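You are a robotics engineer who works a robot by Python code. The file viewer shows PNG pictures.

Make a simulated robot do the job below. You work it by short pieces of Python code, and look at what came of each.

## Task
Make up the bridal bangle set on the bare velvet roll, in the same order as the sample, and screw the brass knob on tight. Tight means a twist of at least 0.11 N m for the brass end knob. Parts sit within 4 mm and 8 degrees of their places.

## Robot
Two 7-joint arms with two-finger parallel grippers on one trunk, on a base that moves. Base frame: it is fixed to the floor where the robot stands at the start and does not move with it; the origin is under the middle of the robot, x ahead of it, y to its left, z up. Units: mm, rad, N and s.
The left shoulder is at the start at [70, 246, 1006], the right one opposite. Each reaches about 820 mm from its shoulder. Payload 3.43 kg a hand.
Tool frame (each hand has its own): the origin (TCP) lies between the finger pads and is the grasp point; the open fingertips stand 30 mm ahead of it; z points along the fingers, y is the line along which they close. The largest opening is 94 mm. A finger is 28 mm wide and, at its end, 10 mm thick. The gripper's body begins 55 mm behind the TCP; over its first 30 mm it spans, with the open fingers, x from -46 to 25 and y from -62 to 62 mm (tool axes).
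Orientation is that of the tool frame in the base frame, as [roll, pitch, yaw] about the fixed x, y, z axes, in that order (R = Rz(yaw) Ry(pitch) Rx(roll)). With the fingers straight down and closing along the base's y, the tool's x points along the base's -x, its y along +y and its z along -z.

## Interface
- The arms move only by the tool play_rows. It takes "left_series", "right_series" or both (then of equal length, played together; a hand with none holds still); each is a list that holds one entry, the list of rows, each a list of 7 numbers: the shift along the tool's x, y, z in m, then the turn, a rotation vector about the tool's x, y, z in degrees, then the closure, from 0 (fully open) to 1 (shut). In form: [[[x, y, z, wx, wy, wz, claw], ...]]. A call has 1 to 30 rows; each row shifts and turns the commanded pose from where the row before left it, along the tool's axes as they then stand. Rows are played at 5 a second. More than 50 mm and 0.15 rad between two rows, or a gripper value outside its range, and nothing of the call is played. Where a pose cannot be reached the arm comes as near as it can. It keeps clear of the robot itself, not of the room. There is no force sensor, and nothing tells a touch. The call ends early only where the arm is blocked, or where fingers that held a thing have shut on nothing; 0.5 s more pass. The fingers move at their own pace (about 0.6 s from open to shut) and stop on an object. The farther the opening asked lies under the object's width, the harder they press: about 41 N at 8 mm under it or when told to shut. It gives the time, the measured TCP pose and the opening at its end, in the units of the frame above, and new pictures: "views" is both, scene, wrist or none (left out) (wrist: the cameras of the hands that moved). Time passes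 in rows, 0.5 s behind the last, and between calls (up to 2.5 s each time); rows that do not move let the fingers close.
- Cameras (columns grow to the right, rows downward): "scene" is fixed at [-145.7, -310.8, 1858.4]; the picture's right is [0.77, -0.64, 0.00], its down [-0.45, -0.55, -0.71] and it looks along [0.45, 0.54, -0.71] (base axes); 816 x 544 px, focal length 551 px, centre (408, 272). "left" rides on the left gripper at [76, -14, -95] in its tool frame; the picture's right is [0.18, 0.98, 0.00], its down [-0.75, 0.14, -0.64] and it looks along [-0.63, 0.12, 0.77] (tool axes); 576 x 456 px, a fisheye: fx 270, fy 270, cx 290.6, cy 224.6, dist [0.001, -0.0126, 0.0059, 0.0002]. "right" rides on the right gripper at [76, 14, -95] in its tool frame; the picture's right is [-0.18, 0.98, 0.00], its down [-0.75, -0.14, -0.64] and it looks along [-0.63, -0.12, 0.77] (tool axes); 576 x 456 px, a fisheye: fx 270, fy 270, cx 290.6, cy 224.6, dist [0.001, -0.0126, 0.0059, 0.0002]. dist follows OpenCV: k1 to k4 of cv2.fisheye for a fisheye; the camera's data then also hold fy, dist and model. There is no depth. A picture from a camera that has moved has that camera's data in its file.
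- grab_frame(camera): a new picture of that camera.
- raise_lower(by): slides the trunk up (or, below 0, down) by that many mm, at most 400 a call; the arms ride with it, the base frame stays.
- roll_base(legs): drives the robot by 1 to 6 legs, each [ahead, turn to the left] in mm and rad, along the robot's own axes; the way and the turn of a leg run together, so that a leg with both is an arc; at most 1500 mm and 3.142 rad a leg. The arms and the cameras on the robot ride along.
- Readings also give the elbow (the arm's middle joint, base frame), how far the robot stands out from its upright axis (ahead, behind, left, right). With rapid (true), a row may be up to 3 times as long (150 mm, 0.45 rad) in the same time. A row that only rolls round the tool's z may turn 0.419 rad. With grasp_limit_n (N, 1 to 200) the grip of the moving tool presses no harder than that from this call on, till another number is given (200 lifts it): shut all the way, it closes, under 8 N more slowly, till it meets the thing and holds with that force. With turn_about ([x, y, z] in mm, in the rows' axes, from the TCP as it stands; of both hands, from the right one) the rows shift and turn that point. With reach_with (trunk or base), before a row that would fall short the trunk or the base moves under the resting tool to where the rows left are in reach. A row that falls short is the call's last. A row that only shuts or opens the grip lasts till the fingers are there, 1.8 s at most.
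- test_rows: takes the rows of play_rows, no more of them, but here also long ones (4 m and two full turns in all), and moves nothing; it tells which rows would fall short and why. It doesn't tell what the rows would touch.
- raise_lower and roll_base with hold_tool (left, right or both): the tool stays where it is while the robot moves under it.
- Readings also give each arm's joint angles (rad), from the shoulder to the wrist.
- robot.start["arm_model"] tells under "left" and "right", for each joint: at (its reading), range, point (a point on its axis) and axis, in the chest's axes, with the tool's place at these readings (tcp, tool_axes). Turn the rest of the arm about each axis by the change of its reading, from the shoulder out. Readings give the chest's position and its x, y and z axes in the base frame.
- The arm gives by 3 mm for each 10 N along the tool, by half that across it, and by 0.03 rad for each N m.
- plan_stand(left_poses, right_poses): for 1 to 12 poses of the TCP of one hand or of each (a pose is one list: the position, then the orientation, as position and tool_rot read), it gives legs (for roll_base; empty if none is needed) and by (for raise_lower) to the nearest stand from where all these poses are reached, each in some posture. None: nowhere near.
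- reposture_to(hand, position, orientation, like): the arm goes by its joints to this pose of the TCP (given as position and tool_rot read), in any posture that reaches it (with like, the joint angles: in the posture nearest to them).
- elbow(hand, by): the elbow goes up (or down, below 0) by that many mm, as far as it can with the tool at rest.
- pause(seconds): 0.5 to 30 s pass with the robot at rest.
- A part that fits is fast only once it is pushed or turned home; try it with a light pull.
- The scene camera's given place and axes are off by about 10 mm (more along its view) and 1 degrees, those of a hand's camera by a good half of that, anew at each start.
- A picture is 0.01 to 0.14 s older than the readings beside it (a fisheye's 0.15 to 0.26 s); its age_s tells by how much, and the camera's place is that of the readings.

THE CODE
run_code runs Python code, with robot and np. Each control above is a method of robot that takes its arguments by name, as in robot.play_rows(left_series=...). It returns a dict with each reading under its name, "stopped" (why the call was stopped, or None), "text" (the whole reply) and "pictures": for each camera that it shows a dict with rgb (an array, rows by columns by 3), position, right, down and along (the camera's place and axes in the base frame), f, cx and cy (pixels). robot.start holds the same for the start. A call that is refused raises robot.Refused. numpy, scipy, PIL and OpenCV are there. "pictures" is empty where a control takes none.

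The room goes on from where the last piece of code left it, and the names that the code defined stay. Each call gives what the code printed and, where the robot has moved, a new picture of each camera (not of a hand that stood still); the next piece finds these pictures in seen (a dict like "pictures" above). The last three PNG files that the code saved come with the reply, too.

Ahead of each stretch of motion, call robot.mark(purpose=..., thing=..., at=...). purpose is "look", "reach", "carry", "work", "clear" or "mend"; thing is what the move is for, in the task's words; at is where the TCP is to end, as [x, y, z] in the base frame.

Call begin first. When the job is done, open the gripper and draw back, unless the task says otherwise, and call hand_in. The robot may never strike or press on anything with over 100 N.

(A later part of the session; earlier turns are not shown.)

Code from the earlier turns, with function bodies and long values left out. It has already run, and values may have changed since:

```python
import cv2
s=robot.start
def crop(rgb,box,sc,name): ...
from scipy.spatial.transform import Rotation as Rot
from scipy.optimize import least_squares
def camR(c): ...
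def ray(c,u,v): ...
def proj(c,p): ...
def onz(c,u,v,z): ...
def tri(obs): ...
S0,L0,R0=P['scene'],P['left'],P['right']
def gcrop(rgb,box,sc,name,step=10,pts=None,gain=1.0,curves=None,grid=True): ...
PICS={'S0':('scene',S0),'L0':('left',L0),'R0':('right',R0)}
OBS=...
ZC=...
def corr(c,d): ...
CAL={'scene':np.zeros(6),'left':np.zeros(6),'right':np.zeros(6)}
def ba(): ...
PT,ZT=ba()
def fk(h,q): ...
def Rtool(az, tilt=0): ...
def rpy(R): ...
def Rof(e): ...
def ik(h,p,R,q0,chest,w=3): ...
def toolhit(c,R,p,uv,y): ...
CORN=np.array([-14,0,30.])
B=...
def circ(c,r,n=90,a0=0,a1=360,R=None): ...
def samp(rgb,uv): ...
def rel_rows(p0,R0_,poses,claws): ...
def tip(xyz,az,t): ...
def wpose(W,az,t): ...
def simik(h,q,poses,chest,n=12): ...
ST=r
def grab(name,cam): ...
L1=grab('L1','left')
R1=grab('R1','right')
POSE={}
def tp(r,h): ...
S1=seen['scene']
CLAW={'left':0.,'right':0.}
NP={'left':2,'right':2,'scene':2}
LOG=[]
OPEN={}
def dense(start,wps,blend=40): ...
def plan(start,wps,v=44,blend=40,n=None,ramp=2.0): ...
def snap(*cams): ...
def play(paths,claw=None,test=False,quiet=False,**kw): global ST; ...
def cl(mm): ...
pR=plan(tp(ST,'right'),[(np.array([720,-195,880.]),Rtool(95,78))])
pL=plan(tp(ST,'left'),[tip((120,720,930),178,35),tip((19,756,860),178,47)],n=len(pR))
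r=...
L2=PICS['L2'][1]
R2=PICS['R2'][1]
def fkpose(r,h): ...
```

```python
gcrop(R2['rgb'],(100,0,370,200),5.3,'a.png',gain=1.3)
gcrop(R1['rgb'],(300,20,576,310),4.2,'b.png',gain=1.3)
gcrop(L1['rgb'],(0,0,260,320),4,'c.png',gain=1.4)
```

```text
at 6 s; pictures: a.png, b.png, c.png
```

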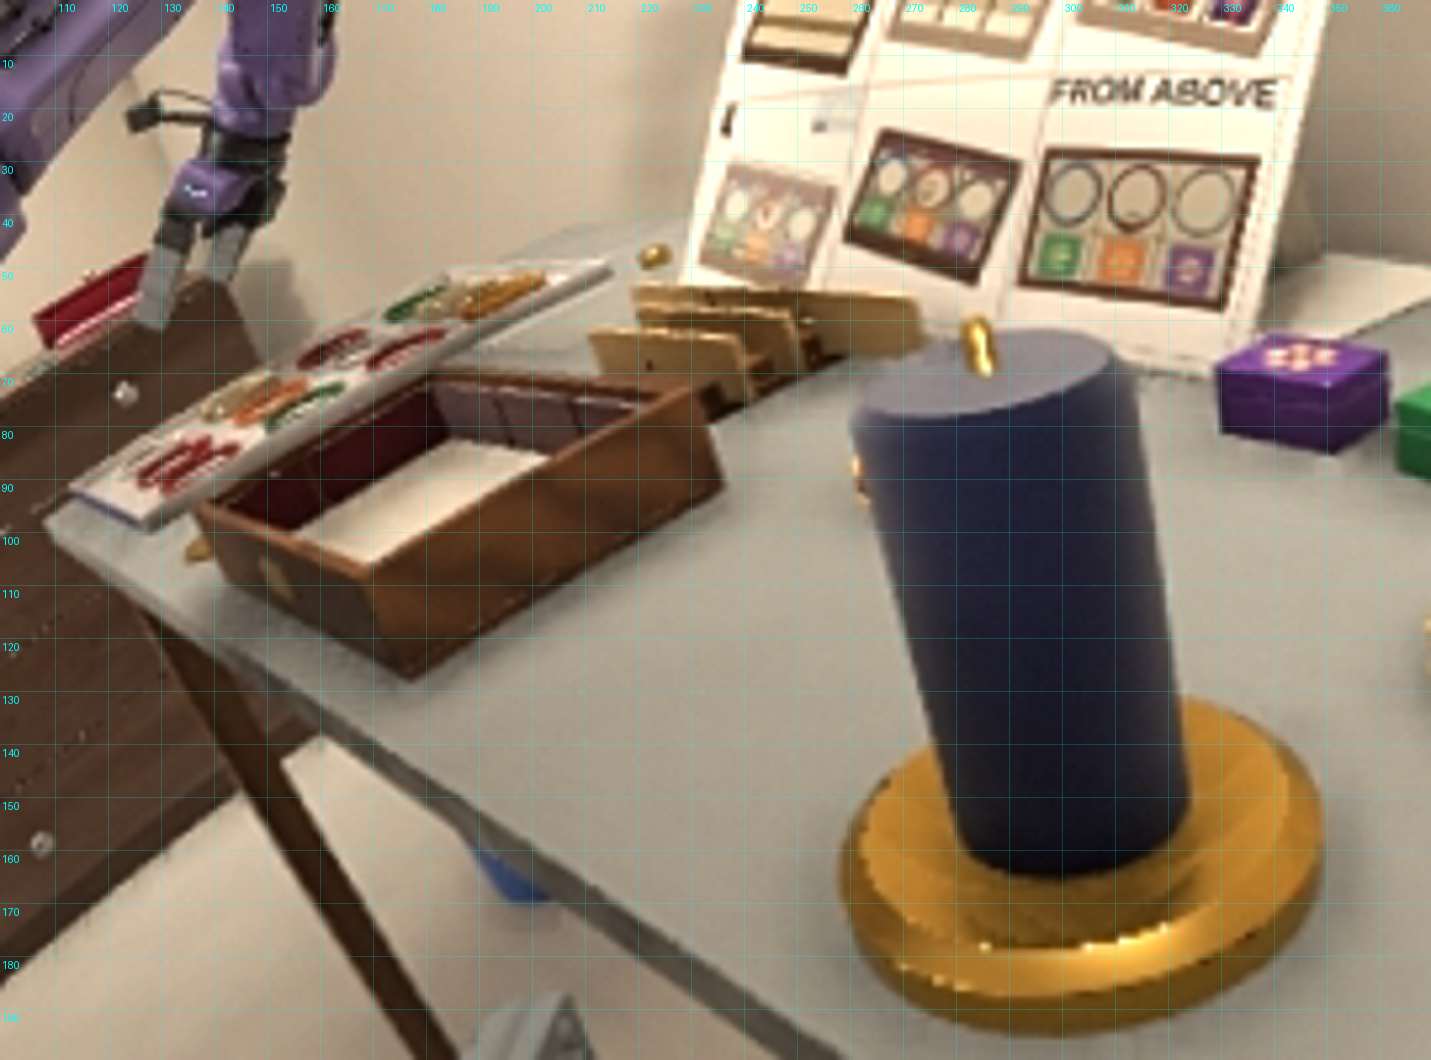

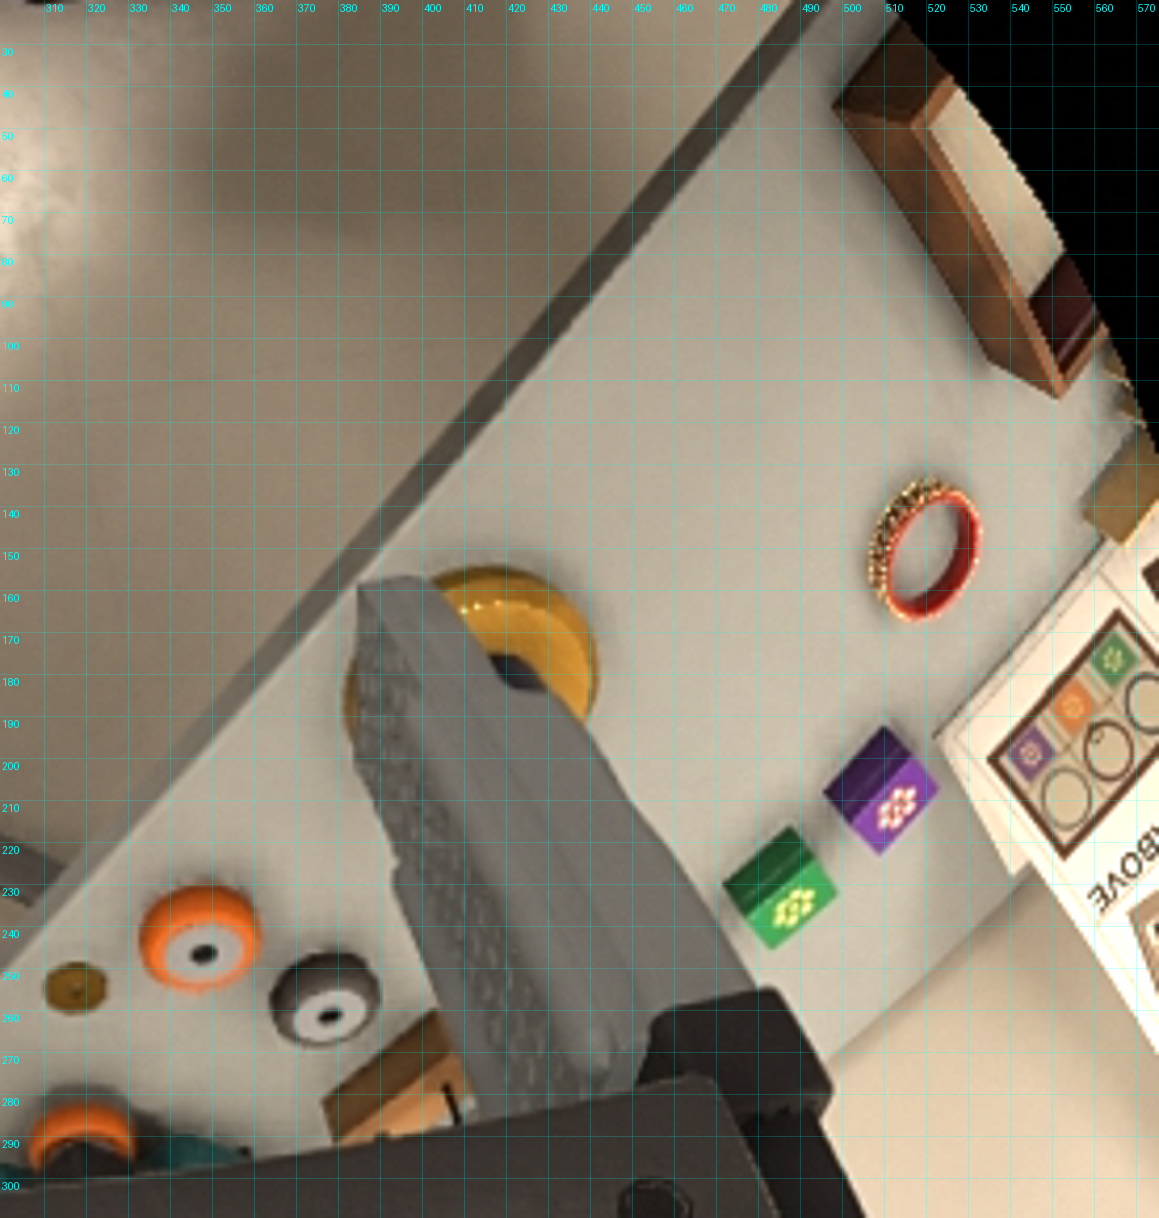

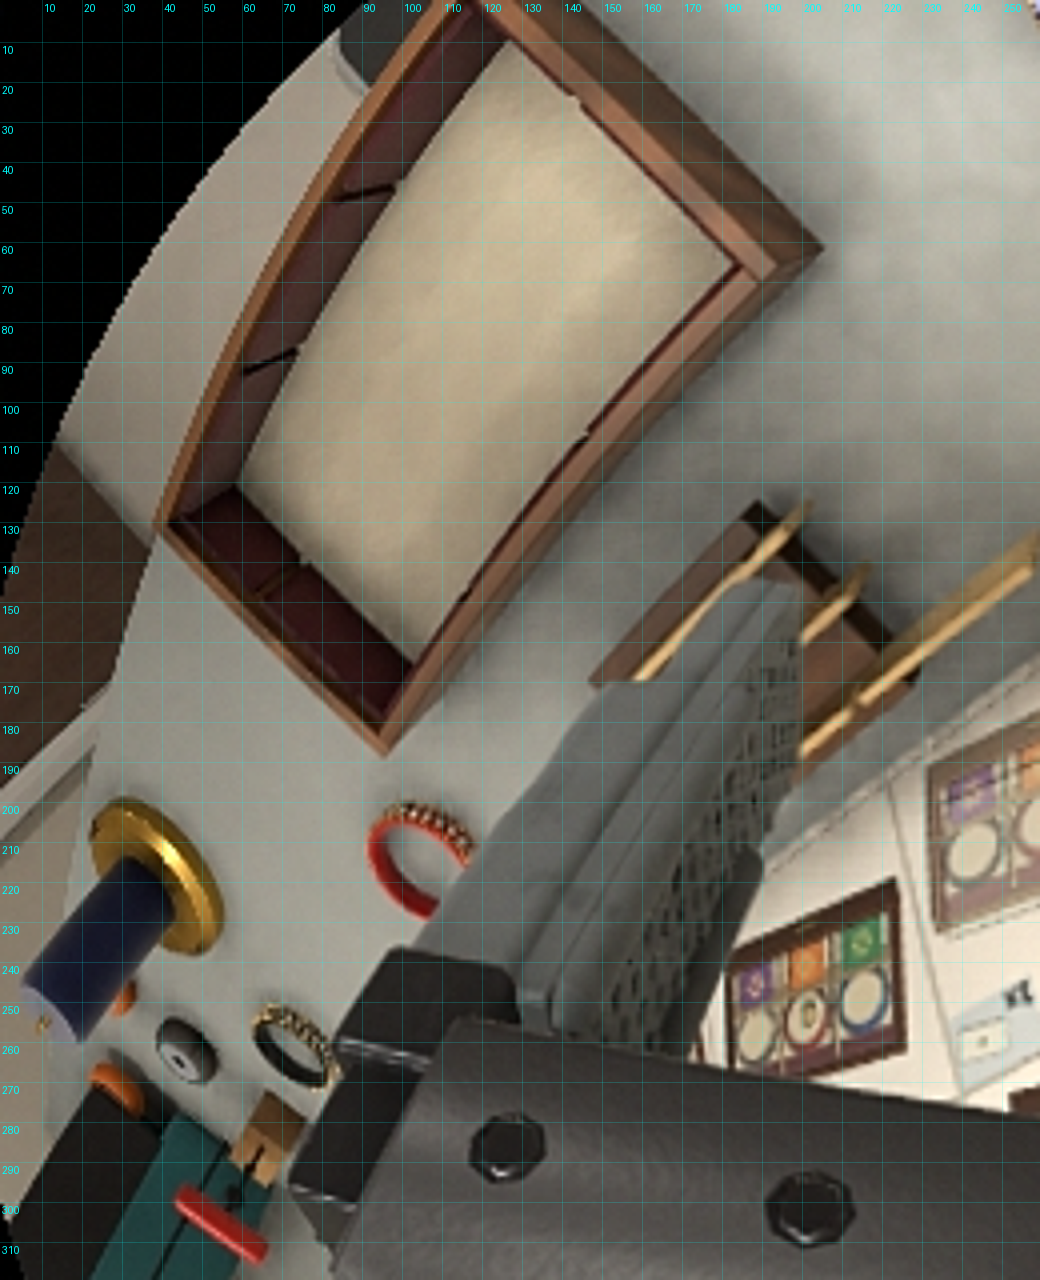

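```python
gcrop(R2['rgb'],(320,50,560,220),5.3,'a.png',gain=1.3)
gcrop(L2['rgb'],(0,170,150,420),4.2,'b.png',gain=1.5)
gcrop(L0['rgb'],(150,10,440,230),4.8,'c.png',gain=1.3)
```

```text
at 6 s; pictures: a.png, b.png, c.png
```

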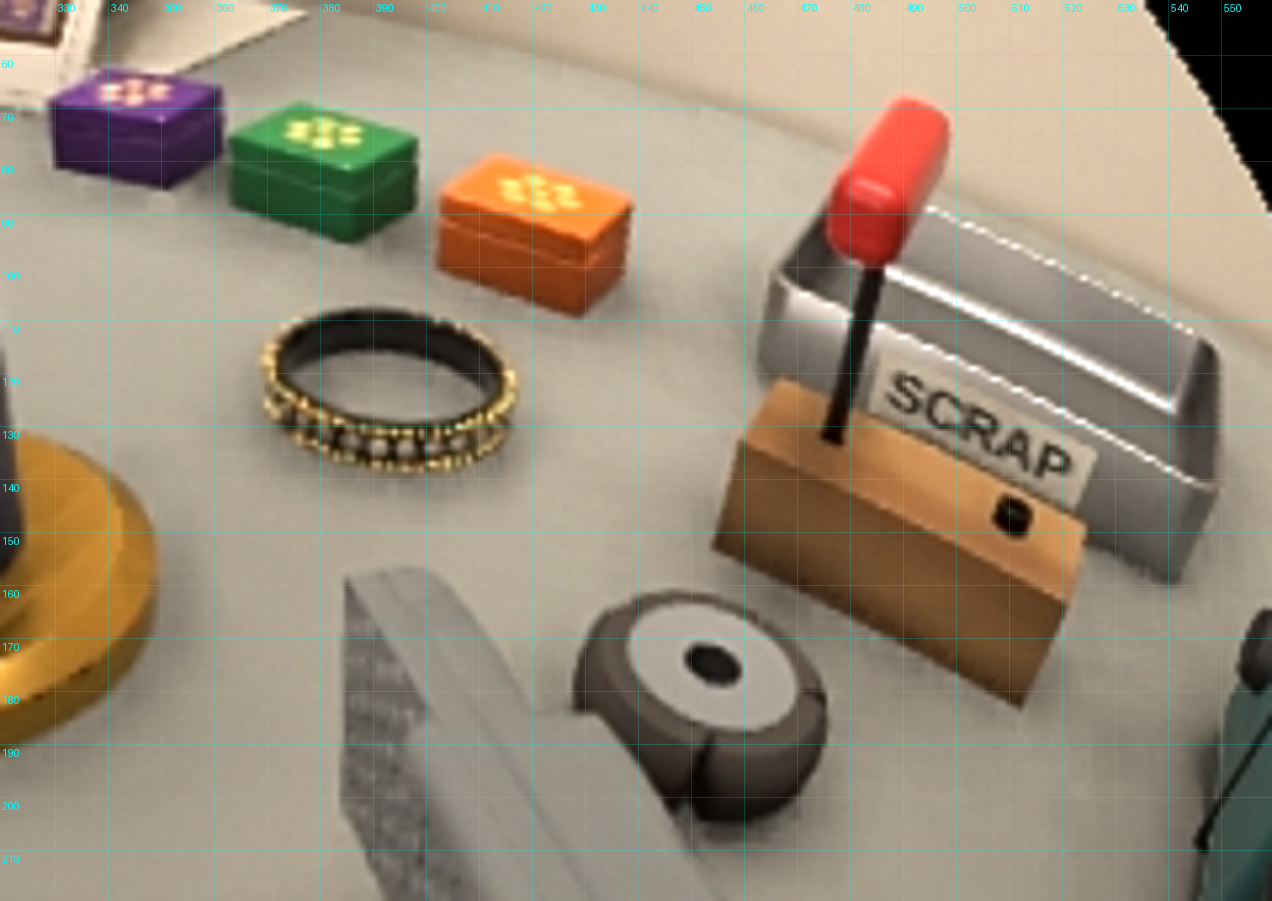

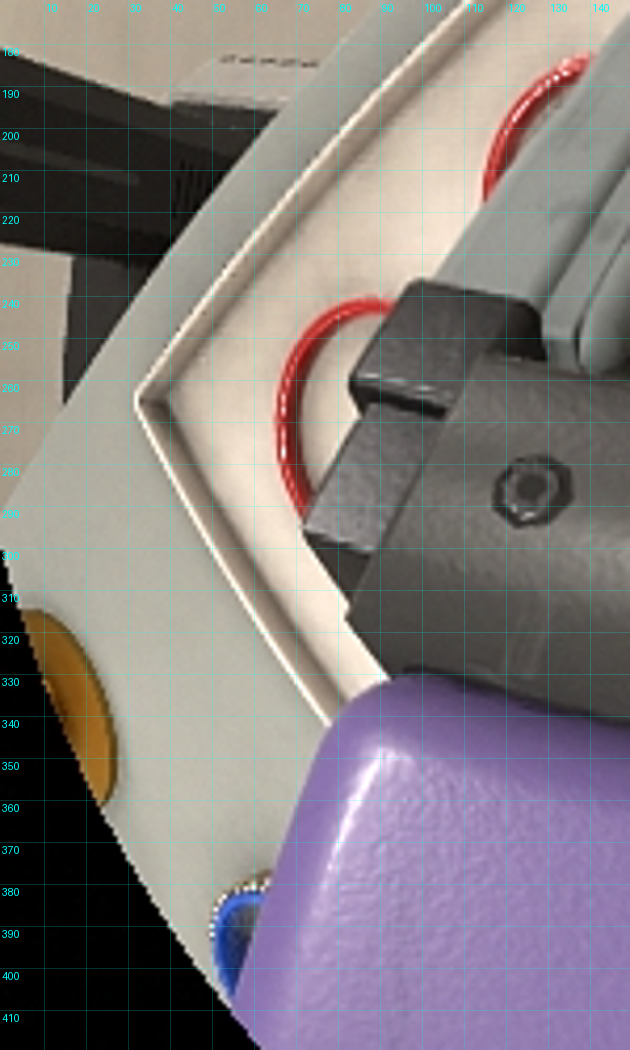

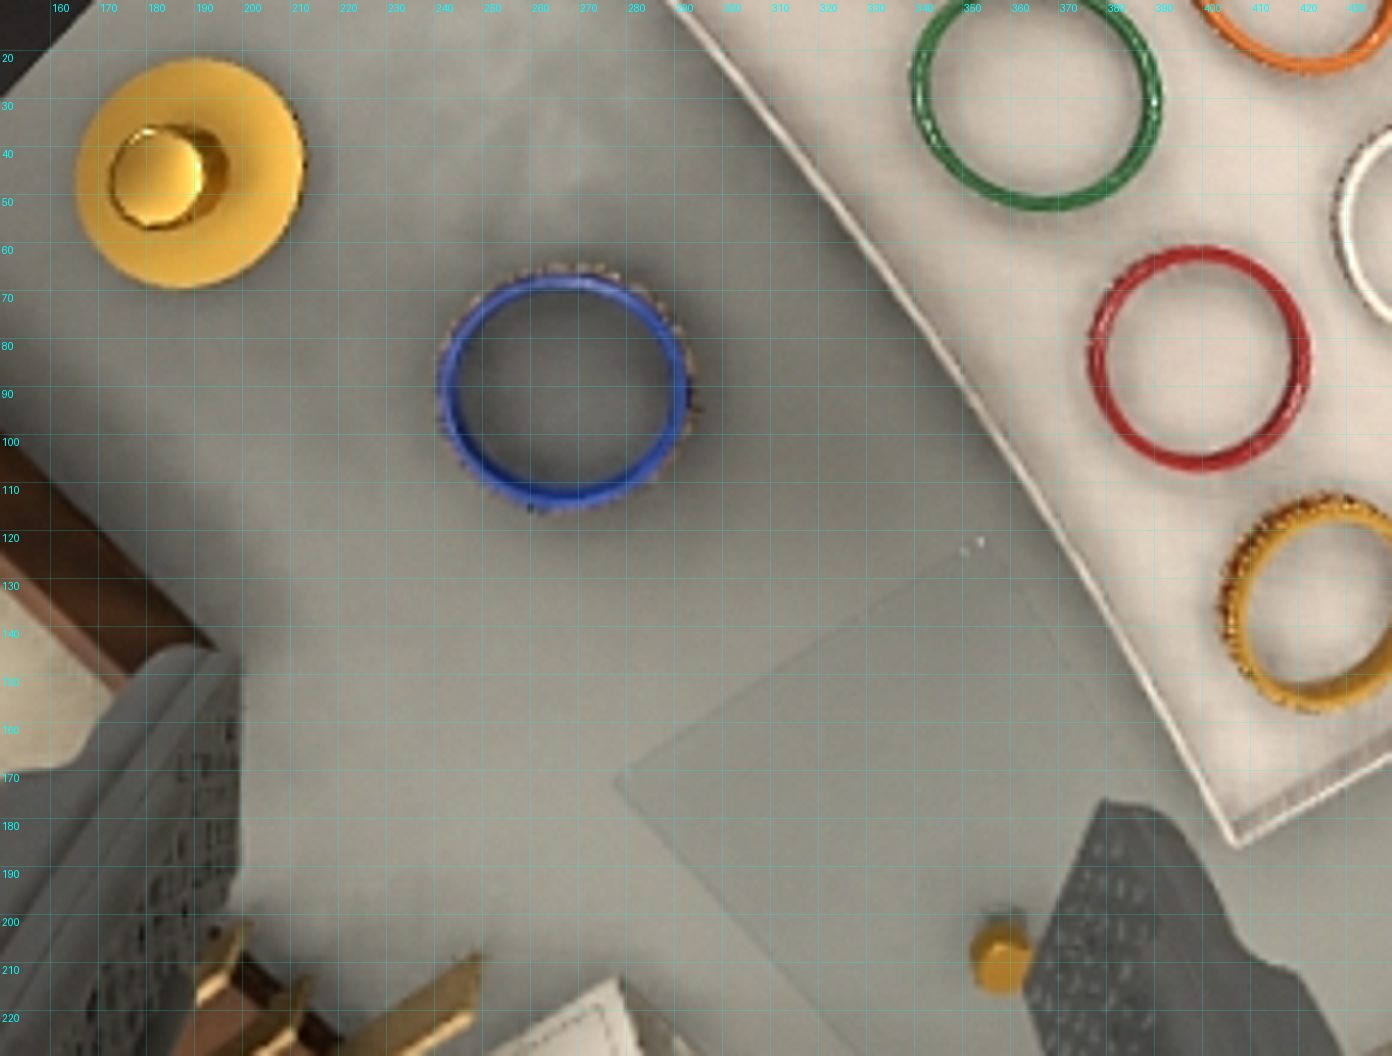

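```python
def add(n,**k): OBS.setdefault(n,{}).update(k)
for n in ('g1','r1','w1','gold','g2','r2','s1'): OBS.pop(n,None);ZC.pop(n,None)
add('caseTFR',R2=(168.5,108.7),R1=(516,49),L1=(37.3,130.5))
add('caseBFR',R2=(177,128.2),R1=(497.4,44.5))
add('caseTBR',R2=(231.3,73),R1=(551.7,114.7),L1=(95.5,189))
add('caseBBR',R2=(236.3,91.5),R1=(535,105));ZC['caseBBR']=(0,.5);ZC['caseBFR']=(0,.5)
add('caseTFL',R2=(136,95),L0=(111.8,88))
add('plate',R2=(152,108.3))
add('cardBR',R1=(522,195))
add('cardBL',S0=(373.3,279.6),L0=(278,213),L1=(292.2,139.4));ZC['cardBL']=(1,2)
add('purple',R2=(345.2,66.8),R1=(513,211.5))
add('greenbox',S0=(576.6,279.2),R2=(380.4,74.7),R1=(488.6,235.5))
add('orangebox',S0=(607,279.4),R2=(421.2,86))
add('pBR',R2=(330.8,58.6),R1=(534.3,200.2));add('pBL',R2=(291.4,53.5),R1=(565.5,164))
add('pTR',R2=(337.5,29),R1=(553,224.3));add('pTL',R2=(296.6,27.2))
add('redb',R1=(519.7,150.2))
add('washer',R1=(317.6,254.8))
add('stud',R2=(283.5,60),L1=(9.6,256.3))
add('hub',R2=(454.1,175),R1=(378.1,261.2),L1=(44,264.7))
add('hub2',R0=(349.9,286.8),R1=(348,246.5))
add('trayBR',L1=(439,110.5),R2=(215.3,50),L0=(407.2,186.4))
add('trayFL',S0=(154.3,368),L2=(224.5,78),R2=(112.7,92))
add('trayFR',S0=(279.3,370.4),L2=(31,264.7))
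add('tabFL',S0=(144.1,383.7),L2=(224.3,63.3),R2=(107.6,98.3));ZC['tabFL']=(0,.5)
add('gknob',S0=(333.9,258.2),L0=(358.3,210.8),L1=(389,136),R2=(223,47))
add('glass',L0=(276.8,172.4),L1=(293.5,87.7));ZC['glass']=(2,2)
FING={'left':[((1,-1),(199.7,146)),((-1,-1),(199.8,189)),((1,1),(379.3,176)),((-1,1),(362,213.8))],
      'right':[((1,-1),(206.5,186.5)),((-1,-1),(222.4,223)),((1,1),(384.5,158)),((-1,1),(383.5,201))]}
def mount(h):
    sg=1 if h=='left' else -1
    M=np.array([[.1851*sg,.9827,0],[-.7535,.1422*sg,-.642],[-.6308,.1187*sg,.7668]]).T
    U,_,Vt=np.linalg.svd(M);return np.array([76.2,-14.2*sg,-95.3]),U@Vt
def camof(nm,cal=None,dp=None,pose=None):
    h,c=PICS[nm];cal=CAL[h] if cal is None else cal
    if h=='scene':return corr(c,cal)
    p,R=POSE[nm] if pose is None else pose
    if dp is None and pose is None: dp=DP.get(nm)
    if dp is not None: p=p+dp[3:];R=Rot.from_rotvec(dp[:3]).as_matrix()@R
    t,M=mount(h);o=dict(c);o['position']=p+R@t;o['right'],o['down'],o['along']=(R@M).T
    return corr(o,cal)
DP={}
def rays_c(c,uv):
    uv=np.atleast_2d(uv);x=(uv[:,0]-c['cx'])/c['f'];y=(uv[:,1]-c['cy'])/c['f']
    if c.get('model')=='fisheye':
        td=np.hypot(x,y)+1e-12;k=c['dist'];t=td.copy()
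        for i in range(8):t=td/(1+k[0]*t**2+k[1]*t**4+k[2]*t**6+k[3]*t**8)
        return np.stack([np.sin(t)*x/td,np.sin(t)*y/td,np.cos(t)],1)
    d=np.stack([x,y,np.ones_like(x)],1);return d/np.linalg.norm(d,axis=1,keepdims=True)
def onzs(c,uv,z):
    d=rays_c(c,uv)@camR(c).T;return c['position']+d*((z-c['position'][2])/d[:,2])[:,None]
RINGOBS={}
B['or']=(83,696);THICK=('s1','s2','gold')
ID0=(np.zeros(3),np.eye(3))
G={'zt':762.,'zf':766.,'rm':31.,'rM':32.,'fx':13.5,'fy':47.,'fz':30.,'rim':778.}
def ba2(verbose=True):
    names=list(OBS);pics=sorted({k for n in OBS for k in OBS[n]}|{k for k,_ in RINGOBS});hp=[k for k in pics if k[0]!='S'];rn=sorted({n for _,n in RINGOBS})
    for n in names:
        if n not in PT:PT[n]=tri([(camof(k),*uv) for k,uv in OBS[n].items()])[0]
    gk=list(G);x0=np.r_[CAL['scene'],CAL['left'],CAL['right'],[G[k] for k in gk],np.zeros(6*len(hp)),np.ravel([PT[n] for n in names]),np.ravel([B[n] for n in rn])]
    a=18+len(gk);b=a+6*len(hp);c_=b+3*len(names)
    byp={k:([i for i,n in enumerate(names) if k in OBS[n]],np.array([OBS[n][k] for n in names if k in OBS[n]])) for k in pics}
    def un(x): return {'scene':x[:6],'left':x[6:12],'right':x[12:18]},dict(zip(gk,x[18:a])),dict(zip(hp,x[a:b].reshape(-1,6))),x[b:c_].reshape(-1,3),dict(zip(rn,x[c_:].reshape(-1,2)))
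    def f(x,show=False):
        cal,g,dp,pts,bc=un(x)
        cams={k:camof(k,cal[PICS[k][0]],dp.get(k)) for k in pics}
        r=[x[:3]/.014,x[3:6]/np.array([8,8,15]),x[6:9]/.007,x[9:12]/4,x[12:15]/.007,x[15:18]/4,(x[a:b].reshape(-1,6)/np.array([.001]*3+[.5]*3)).ravel(),
           [(g['fx']-13.5)/.7,(g['fy']-47.3)/1.,(g['fz']-29.8)/.5,(g['zf']-g['zt']-4)/4,(g['rm']-31)/4,(g['rM']-32)/4]]
        for k in pics:
            i,uv=byp[k]
            if len(i):
                e=proj(cams[k],pts[i])-uv;r.append(e.ravel()/.45)
                if show:
                    for j,ee in zip(i,e):
                        if np.hypot(*ee)>1.1:print(' big',k,names[j],ee)
        r.append([(pts[i,2]-g['zt']-ZC[n][0])/ZC[n][1] for i,n in enumerate(names) if n in ZC])
        r.append([(pts[i,2]-g['rim'])/.5 for i,n in enumerate(names) if n.startswith('tray')])
        for h,k in (('left','L0'),('right','R0')):
            c=camof(k,cal[h],pose=ID0);e=proj(c,[[sx*g['fx'],sy*g['fy'],g['fz']] for (sx,sy),_ in FING[h]])-[uv for _,uv in FING[h]];r.append(e.ravel()/.5)
            if show:print(' fing',h,e.ravel())
        for (k,n),uv in RINGOBS.items():
            th=n in THICK;q=onzs(cams[k],uv,g['zf']+(7 if th else 4));e=np.linalg.norm(q[:,:2]-bc[n],axis=1)-(g['rM'] if th else g['rm'])
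            if th or k[0]=='S': e=e-.7*e.mean()
            sg=np.linalg.norm(q[0]-cams[k]['position'])/cams[k]['f']*(1. if th else .6);r.append(e/sg)
        return np.concatenate(r)
    o=least_squares(f,x0,x_scale='jac',loss='soft_l1',max_nfev=25);cal,g,dp,pts,bc=un(o.x)
    sd=np.sqrt(np.diag(np.linalg.inv(o.jac.T@o.jac)))
    CAL.update(cal);G.update(g);DP.update(dp);PT.update(dict(zip(names,pts)));B.update(bc)
    if verbose:
        f(o.x,True)
        for i,k in enumerate(CAL):print(k,np.degrees(CAL[k][:3]),CAL[k][3:],'sd',sd[6*i+3:6*i+6])
        print({k:(round(float(g[k]),2),round(float(sd[18+i]),2)) for i,k in enumerate(gk)},'cost',o.cost,len(o.fun)-len(x0))
ba2()
for n in ('stud','trayFL','trayFR','trayBL','trayBR'):print(n,PT[n])
```

```text
big R2 trayBR [-0.59 -1.34]
 fing left [ 0.27 -0.18 -0.21  0.03 -0.94  0.03  0.31  0.26]
 fing right [ 0.12 -0.15 -0.1   0.44 -0.19  0.01  0.28 -1.09]
scene [-0.13 -0.44  1.34] [-4.08 -7.75 13.25] sd [4.36 4.68 1.93]
left [-0.03  0.13 -0.1 ] [1.34 2.59 1.89] sd [0.42 0.63 1.28]
right [ 0.06  0.07 -0.14] [-3.64 -2.95  0.19] sd [0.3  0.49 1.26]
{'zt': (760.92, 1.37), 'zf': (764.92, 4.23), 'rm': (31.0, 4.0), 'rM': (32.0, 4.0), 'fx': (13.46, 0.19), 'fy': (48.12, 0.46), 'fz': (29.52, 0.57), 'rim': (773.9, 1.57)} cost 45.78310728793558 126
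stud [699.99   0.49 896.19]
trayFL [-126.65  686.74  774.05]
trayFR [ 94.81 487.15 773.84]
trayBL [129.45 974.18 773.97]
trayBR [352.31 774.11 773.73]
at 6 s; pictures: none, as the robot has not moved
```

```python
def gmask(nm,grow=3):
    h,c=PICS[nm];H,W=c['rgb'].shape[:2];m=np.zeros((H,W),np.uint8)
    if h=='scene':return m
    cam=camof(nm,pose=ID0);o=OPEN.get(nm,93.8)/2+G['fy']-46.9
    for sy in(-1,1):
        for z0,z1,t0,t1,w in((10,30,0,10,14),(-60,12,-2,16,14),(-60,-36,-2,22,17)):
            q=proj(cam,[[x,sy*(o+t),z] for x in(-w,w) for t in(t0,t1) for z in np.linspace(z0,z1,4)])
            cv2.fillConvexPoly(m,cv2.convexHull(np.round(q).astype(np.int32)),1)
    if h=='left':cv2.fillPoly(m,[np.array([(50,456),(55,400),(80,325),(112,252),(230,273),(380,288),(462,293),(480,350),(500,456)])],1)
    else:cv2.fillPoly(m,[np.array([(100,456),(118,370),(134,308),(300,301),(468,273),(497,335),(522,456)])],1)
    yy,xx=np.mgrid[:H,:W];m[np.hypot(xx-290.6,yy-224.6)>297]=1
    return cv2.dilate(m,np.ones((2*grow+1,)*2,np.uint8))
def ringness(v,n):
    s_=v.sum(-1)+30
    if n[0]=='w':return v.mean(-1)/255
    if n[0]=='g' and n!='gold':return (v[...,1]-v[...,0])/s_*2-v.mean(-1)/255*.5
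    if n[0]=='r':return (v[...,0]-2*v[...,1])/255
    return (v[...,0]*.3+v[...,1]*.7-v[...,2])/s_*3
def trace(nm,n,cen,rm,N=36,R=None,cam=None,w=7):
    cam=cam or camof(nm);rgb=PICS[nm][1]['rgb'];m=gmask(nm);rs=np.linspace(rm-w,rm+w,43);out=[]
    U=np.stack([proj(cam,circ(cen,r_,N,0,360-360/N,R)) for r_ in rs],1);V=samp(rgb,U.reshape(-1,2)).reshape(N,-1,3)
    for uv,v in zip(U,V):
        if uv.min()<1 or uv[:,0].max()>m.shape[1]-2 or uv[:,1].max()>m.shape[0]-2 or m[uv[:,1].astype(int),uv[:,0].astype(int)].any():continue
        y=ringness(v,n);k=y.argmax()
        if k<3 or k>len(y)-4:continue
        lo,hi=y[:k].min(),y[k:].min()
        if y[k]-max(lo,hi)<.05:continue
        a=k
        while y[a]>(y[k]+lo)/2:a-=1
        b=k
        while y[b]>(y[k]+hi)/2:b+=1
        fa=a+((y[k]+lo)/2-y[a])/(y[a+1]-y[a]);fb=b-((y[k]+hi)/2-y[b])/(y[b-1]-y[b]);t=(fa+fb)/2
        out.append([np.interp(t,np.arange(len(y)),uv[:,j]) for j in(0,1)]+[np.interp(fa,np.arange(len(y)),rs),np.interp(fb,np.arange(len(y)),rs)])
    return np.array(out)
GONE=set()
def trace_all(nm,minpts=10,only=None):
    pts=[]
    for n in (only or B):
        if n in GONE:continue
        th=n in THICK;t=trace(nm,n,[*B[n],G['zf']+(7 if th else 4)],G['rM'] if th else G['rm'],N=24 if nm[0]=='S' else 36,w=9 if nm[0]=='S' or th else 7)
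        if len(t)>=minpts:RINGOBS[(nm,n)]=t[:,:2];pts+=list(t[:,:2])
    return pts
for it in range(2):
    pp={k:trace_all(k,7) for k in('S0','L0','L1','L2')};ba2(it==1)
for n in B:print(n,B[n])
gcrop(L0['rgb'],(330,0,540,170),6,'a.png',pts=pp['L0'],grid=False,gain=1.2)
gcrop(L2['rgb'],(55,110,385,300),4,'b.png',pts=pp['L2'],grid=False,gain=1.3)
for n in('w2','s2','r2','or'):print(n,np.median(trace('L2',n,[*B[n],G['zf']+(7 if n in THICK else 4)],31.5)[:,2:],0))
```

```text
big R2 trayBR [-0.56 -1.19]
 big S0 hub [0.47 1.19]
 big S0 tabFL [ 0.15 -1.38]
 fing left [ 0.3  -0.22 -0.23  0.03 -0.79  0.02  0.41  0.22]
 fing right [ 0.13 -0.17 -0.12  0.44 -0.21  0.01  0.24 -1.12]
scene [ 0.14 -0.55  1.32] [-2.17 -1.94 13.32] sd [3.37 3.23 1.53]
left [-0.07  0.26 -0.07] [0.92 2.52 2.3 ] sd [0.36 0.59 1.11]
right [ 0.1   0.15 -0.13] [-3.84 -2.78  0.47] sd [0.3  0.51 1.17]
{'zt': (761.03, 1.35), 'zf': (765.5, 1.37), 'rm': (30.97, 0.08), 'rM': (32.01, 0.36), 'fx': (13.41, 0.18), 'fy': (47.98, 0.44), 'fz': (29.35, 0.65), 'rim': (773.47, 1.54)} cost 93.2894164082349 800
s1 [199.76 826.21]
r2 [ 77.46 819.57]
g2 [135.59 884.53]
r1 [205.4  704.43]
w1 [141.26 763.42]
gold [263.56 769.51]
w2 [-38.99 690.72]
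r3 [ 24.82 631.64]
g1 [147.21 639.71]
r4 [ 88.42 574.24]
s2 [ 19.44 755.4 ]
or [ 83.22 697.18]
w2 [29.33 32.51]
s2 [28.81 35.33]
r2 [28.95 33.03]
or [29.34 33.24]
at 6 s; pictures: a.png, b.png
```

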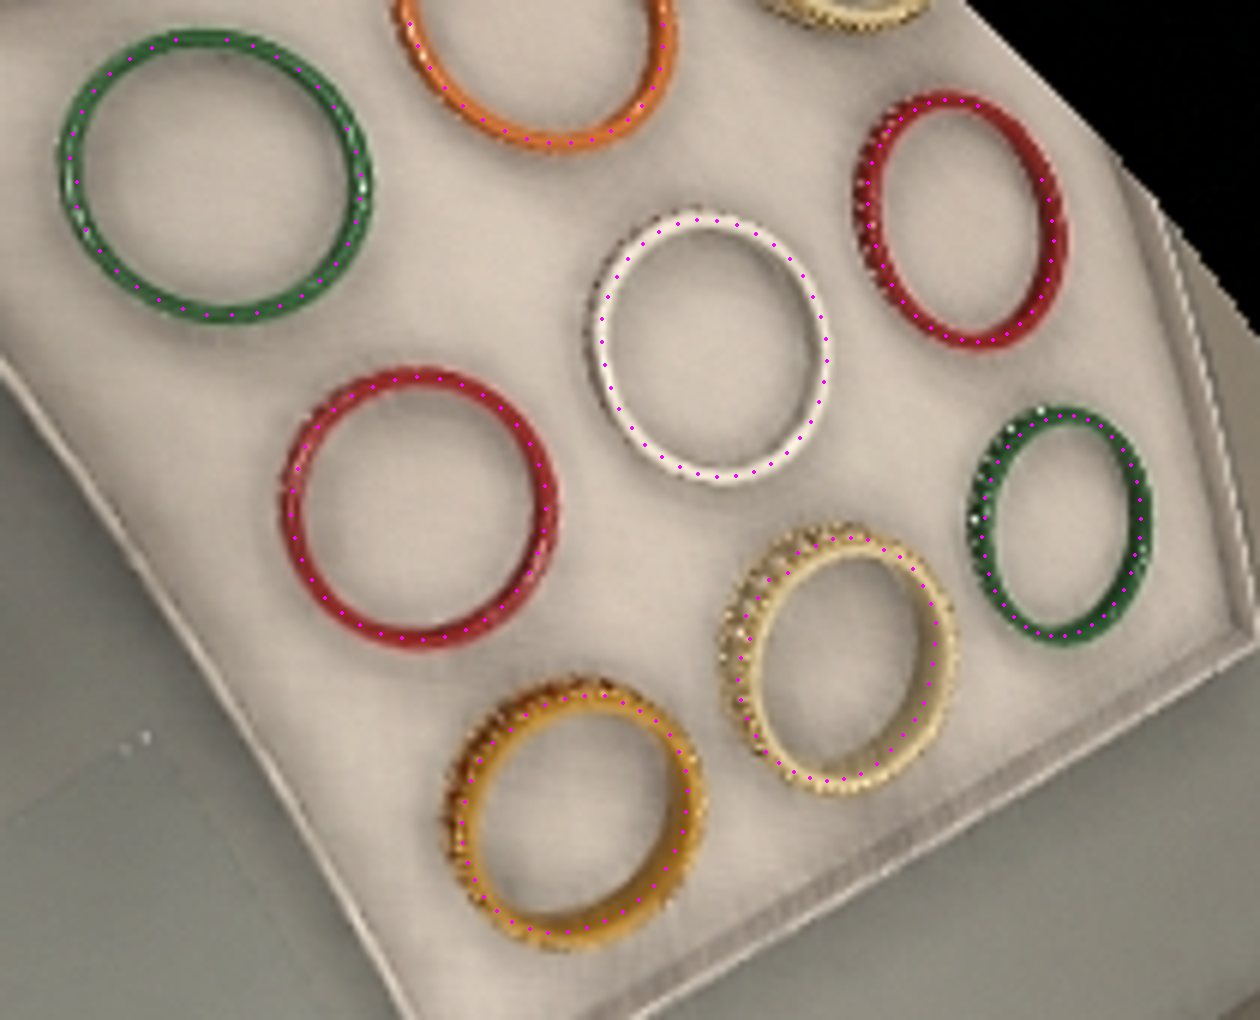

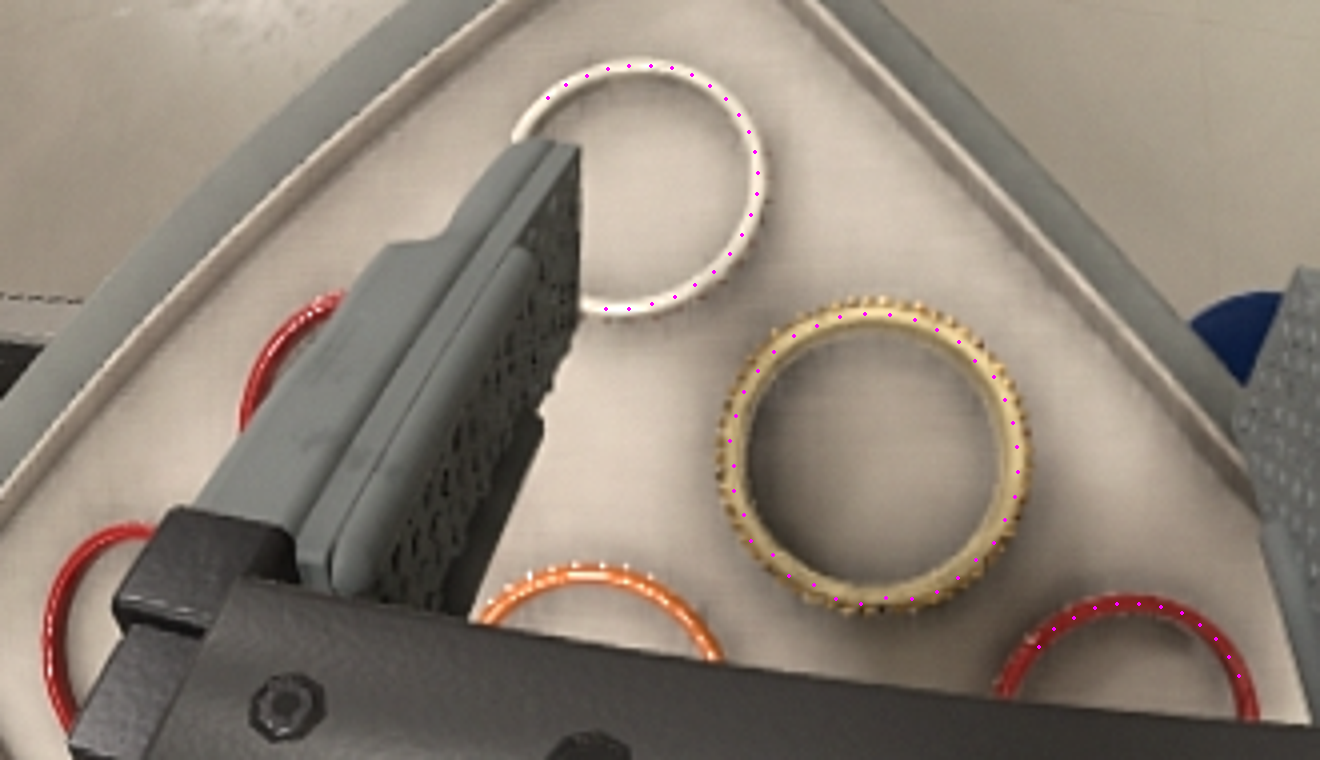

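```python
def go(wps,h='left',claw=None,v=44,blend=40,ramp=2.0,check=True,**kw):
    ps=plan(tp(ST,h),wps,v=v,blend=blend,ramp=ramp)
    if check and not play({h:ps},test=True):raise RuntimeError('not in reach')
    return play({h:ps},claw=None if claw is None else {h:claw},**kw)
T=tip((*B['s2'],767),178,47)
robot.mark(purpose='reach',thing='first stone bangle',at=T[0].tolist())
go([tip((*B['s2'],784),178,47)],claw=cl(82),v=25)
print(ST['left_position']-fk('left',ST['left_joint angles'])[0])
nm,=snap('left')
print('before',B['s2'],G['zf'])
pp=trace_all(nm,7);ba2();print(B['s2'],DP[nm])
gcrop(PICS[nm][1]['rgb'],(100,0,440,300),4,'b.png',pts=pp,gain=1.3)
```

```text
6 rows: every row is in reach
left 6 rows t 7.3 p [ 33.5 754.6 815.6] err [ 1.68 -0.37  0.9 ] rot err deg [ 0.05 -0.31  0.01] open 82.1 q [2.133, 0.908, -1.473, 1.445, 0.398, -0.883, -1.419] trunk 254.0
[ 132.79   -0.62 1006.47]
pics ['L3']
before [ 19.44 755.4 ] 765.5020957811323
 big R2 trayBR [-0.6  -1.24]
 big S0 hub [0.45 1.23]
 big S0 tabFL [ 0.16 -1.48]
 fing left [ 0.24 -0.15 -0.24  0.11 -0.69  0.06  0.46  0.24]
 fing right [ 0.14 -0.19 -0.1   0.44 -0.25  0.01  0.19 -1.1 ]
scene [ 0.13 -0.46  1.28] [-4.34 -1.98 13.86] sd [3.23 3.19 1.42]
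left [-0.23  0.26 -0.07] [0.91 1.91 2.47] sd [0.32 0.45 1.02]
right [ 0.07  0.16 -0.13] [-3.87 -3.    0.56] sd [0.29 0.44 1.1 ]
{'zt': (760.74, 1.32), 'zf': (764.16, 1.16), 'rm': (31.04, 0.08), 'rM': (32.18, 0.29), 'fx': (13.43, 0.17), 'fy': (48.0, 0.4), 'fz': (29.61, 0.5), 'rim': (773.37, 1.46)} cost 138.12527740124494 923
[ 19.81 754.82] [ 0.   -0.   -0.   -0.32  0.97  0.05]
at 7 s; pictures: scene, left, b.png
```

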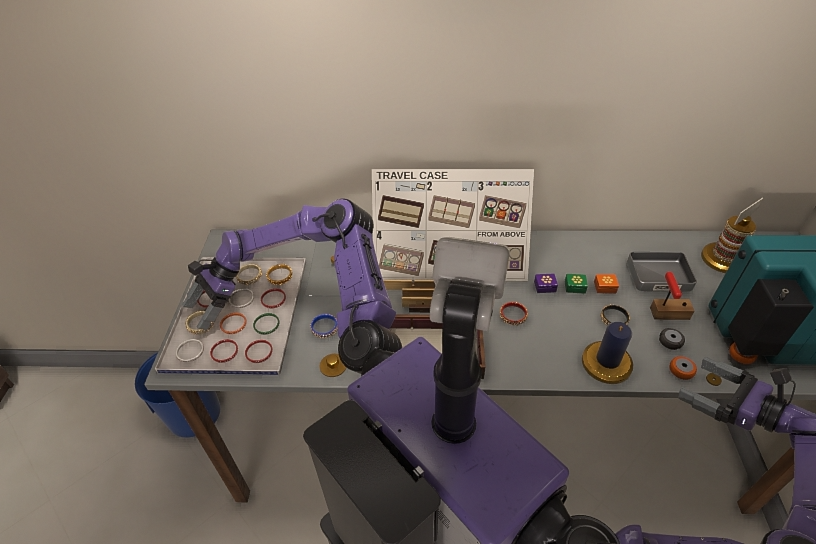

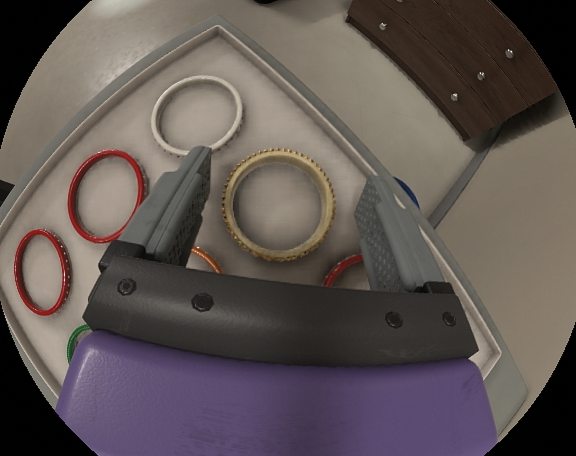

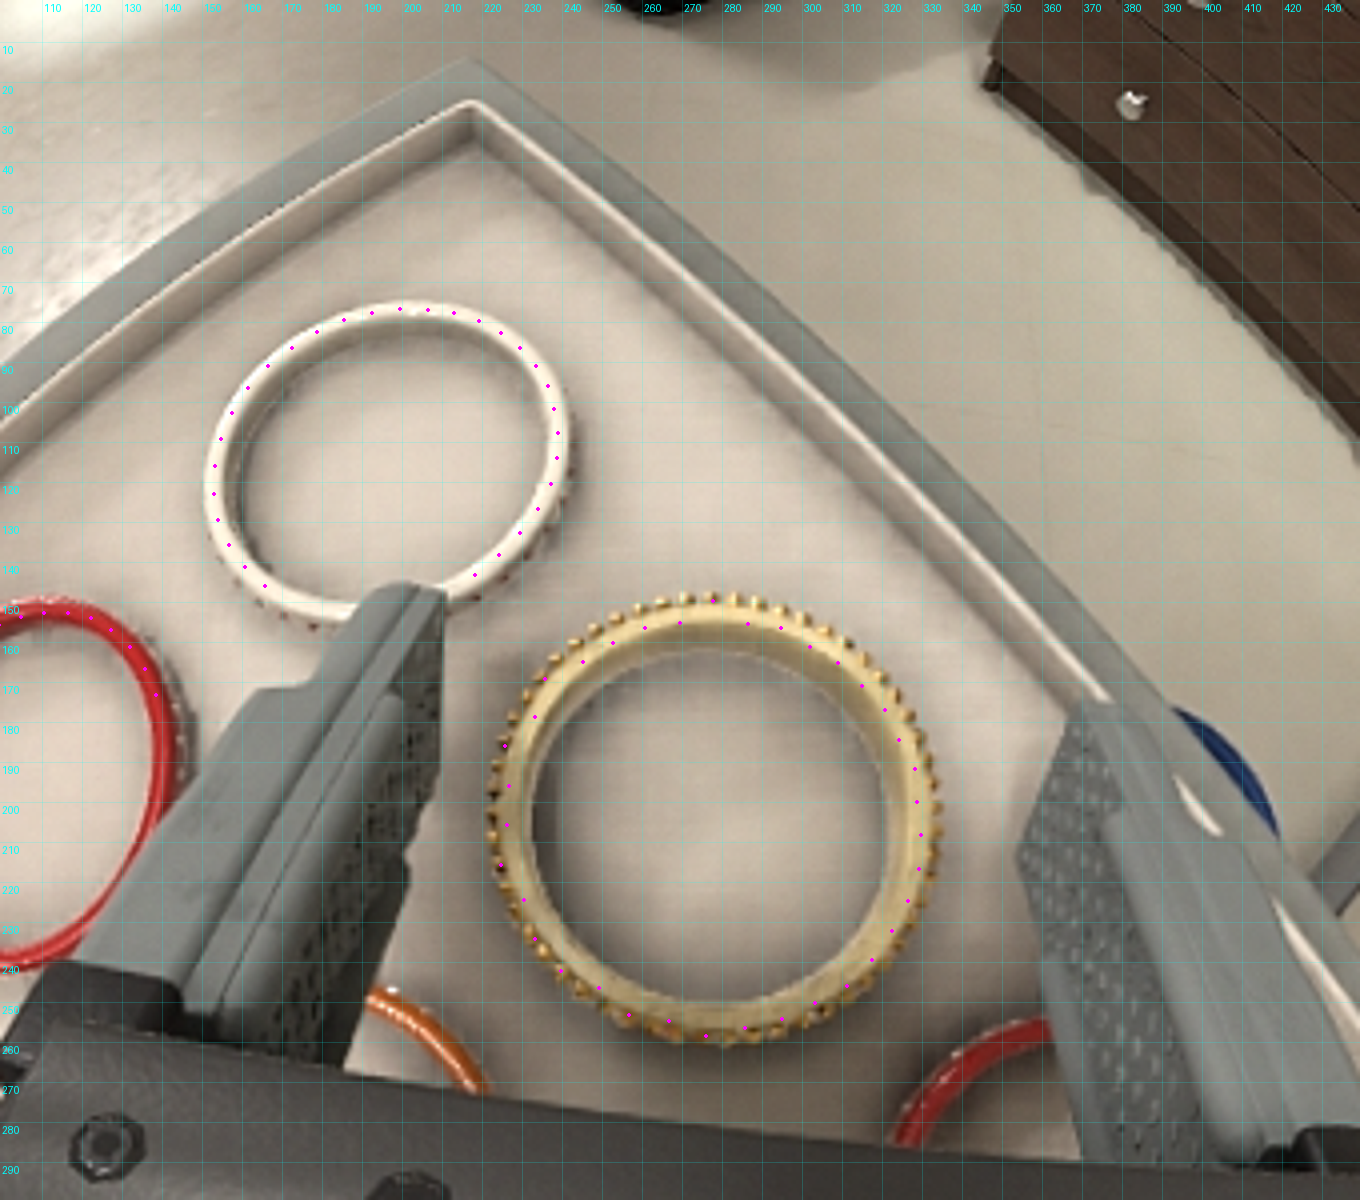

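```python
for k in [k for k in RINGOBS if k[1][0]=='w' and k[0] in('L2','L3')]:RINGOBS.pop(k)
add('trayFL',L3=(217.3,24));add('tabFL',L3=(217,13.7))
ba2();print(B['s2'])
T=tip((*B['s2'],766.5),178,47)
go([T],v=10,ramp=1.5,check=False)
print(ST['left_position']-fk('left',ST['left_joint angles'])[0])
def grip(c,lim,h='left'):
    return play({h:[tp(ST,h)]},claw={h:c},grasp_limit_n=lim)
p,R=tp(ST,'left');e=p+R@CORN-np.r_[B['s2'],766.5];print('corner err',e)
if np.abs(e).max()<2.5:
    grip(1,8);print(ST['text'])
nm,=snap('left')
gcrop(PICS[nm][1]['rgb'],(170,100,400,300),5.5,'b.png',gain=1.3)
```

```text
big R2 trayBR [-0.63 -1.32]
 big S0 trayFL [0.42 1.1 ]
 fing left [ 0.32 -0.2  -0.22  0.05 -0.9   0.12  0.32  0.34]
 fing right [ 0.1  -0.19 -0.14  0.42 -0.22  0.01  0.24 -1.1 ]
scene [-0.06 -0.51  1.34] [-2.92 -6.34 13.43] sd [3.25 3.44 1.49]
left [-0.01  0.22 -0.12] [1.1  2.5  2.35] sd [0.33 0.48 1.06]
right [ 0.07  0.11 -0.14] [-3.73 -3.02  0.6 ] sd [0.29 0.44 1.12]
{'zt': (760.42, 1.37), 'zf': (764.27, 1.24), 'rm': (31.03, 0.08), 'rM': (32.2, 0.29), 'fx': (13.43, 0.17), 'fy': (48.01, 0.4), 'fz': (29.63, 0.49), 'rim': (773.61, 1.46)} cost 123.23608153412899 873
[ 19.35 754.72]
left 2 rows t 8.1 p [ 31.2 754.9 796.8] err [-0.54  0.61 -0.4 ] rot err deg [ 0.46  0.2  -0.01] open 82.1 q [2.089, 0.937, -1.417, 1.431, 0.375, -0.855, -1.384] trunk 254.0
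[ 132.29   -0.33 1006.66]
corner err [-0.64  0.86 -0.35]
left 1 rows t 9.5 p [ 31.6 754.8 796.2] err [ 0.4 -0.1 -0.6] rot err deg [-0.08  0.    0.08] open 69.3 q [2.089, 0.935, -1.417, 1.433, 0.375, -0.853, -1.384] trunk 254.0
time: 9.5
left_position: [31.6, 754.8, 796.2]
left_tool_rot: [3.132, -0.824, 3.115]
left_opening: 69.3
left_joint angles: [2.089, 0.935, -1.417, 1.433, 0.375, -0.853, -1.384]
left_elbow: [331.5, 498.6, 1077.1]
right_position: [717.2, -196.1, 881.3]
right_tool_rot: [-3.14, -1.362, 1.653]
right_opening: 93.9
right_joint angles: [1.58, 0.86, 1.29, 1.168, 2.637, 1.573, -2.244]
right_elbow: [415.8, -446.7, 1000.9]
left joints allow a turn about the tool's z of: [2.094, -4.712]
trunk travel left (down, up): [-586.0, 254.0]
robot x, y, heading: [129.9, -4.0, -0.005]
stands out: [661.0, 272.0, 805.0, 517.0]
chest position: [134.0, 0.9, 1006.8]
chest axes: [[1.0, 0.0008, -0.0001], [-0.0008, 1.0, -0.0001], [0.0001, 0.0001, 1.0]]
pics ['L4']
at 10 s; pictures: scene, left, b.png
```

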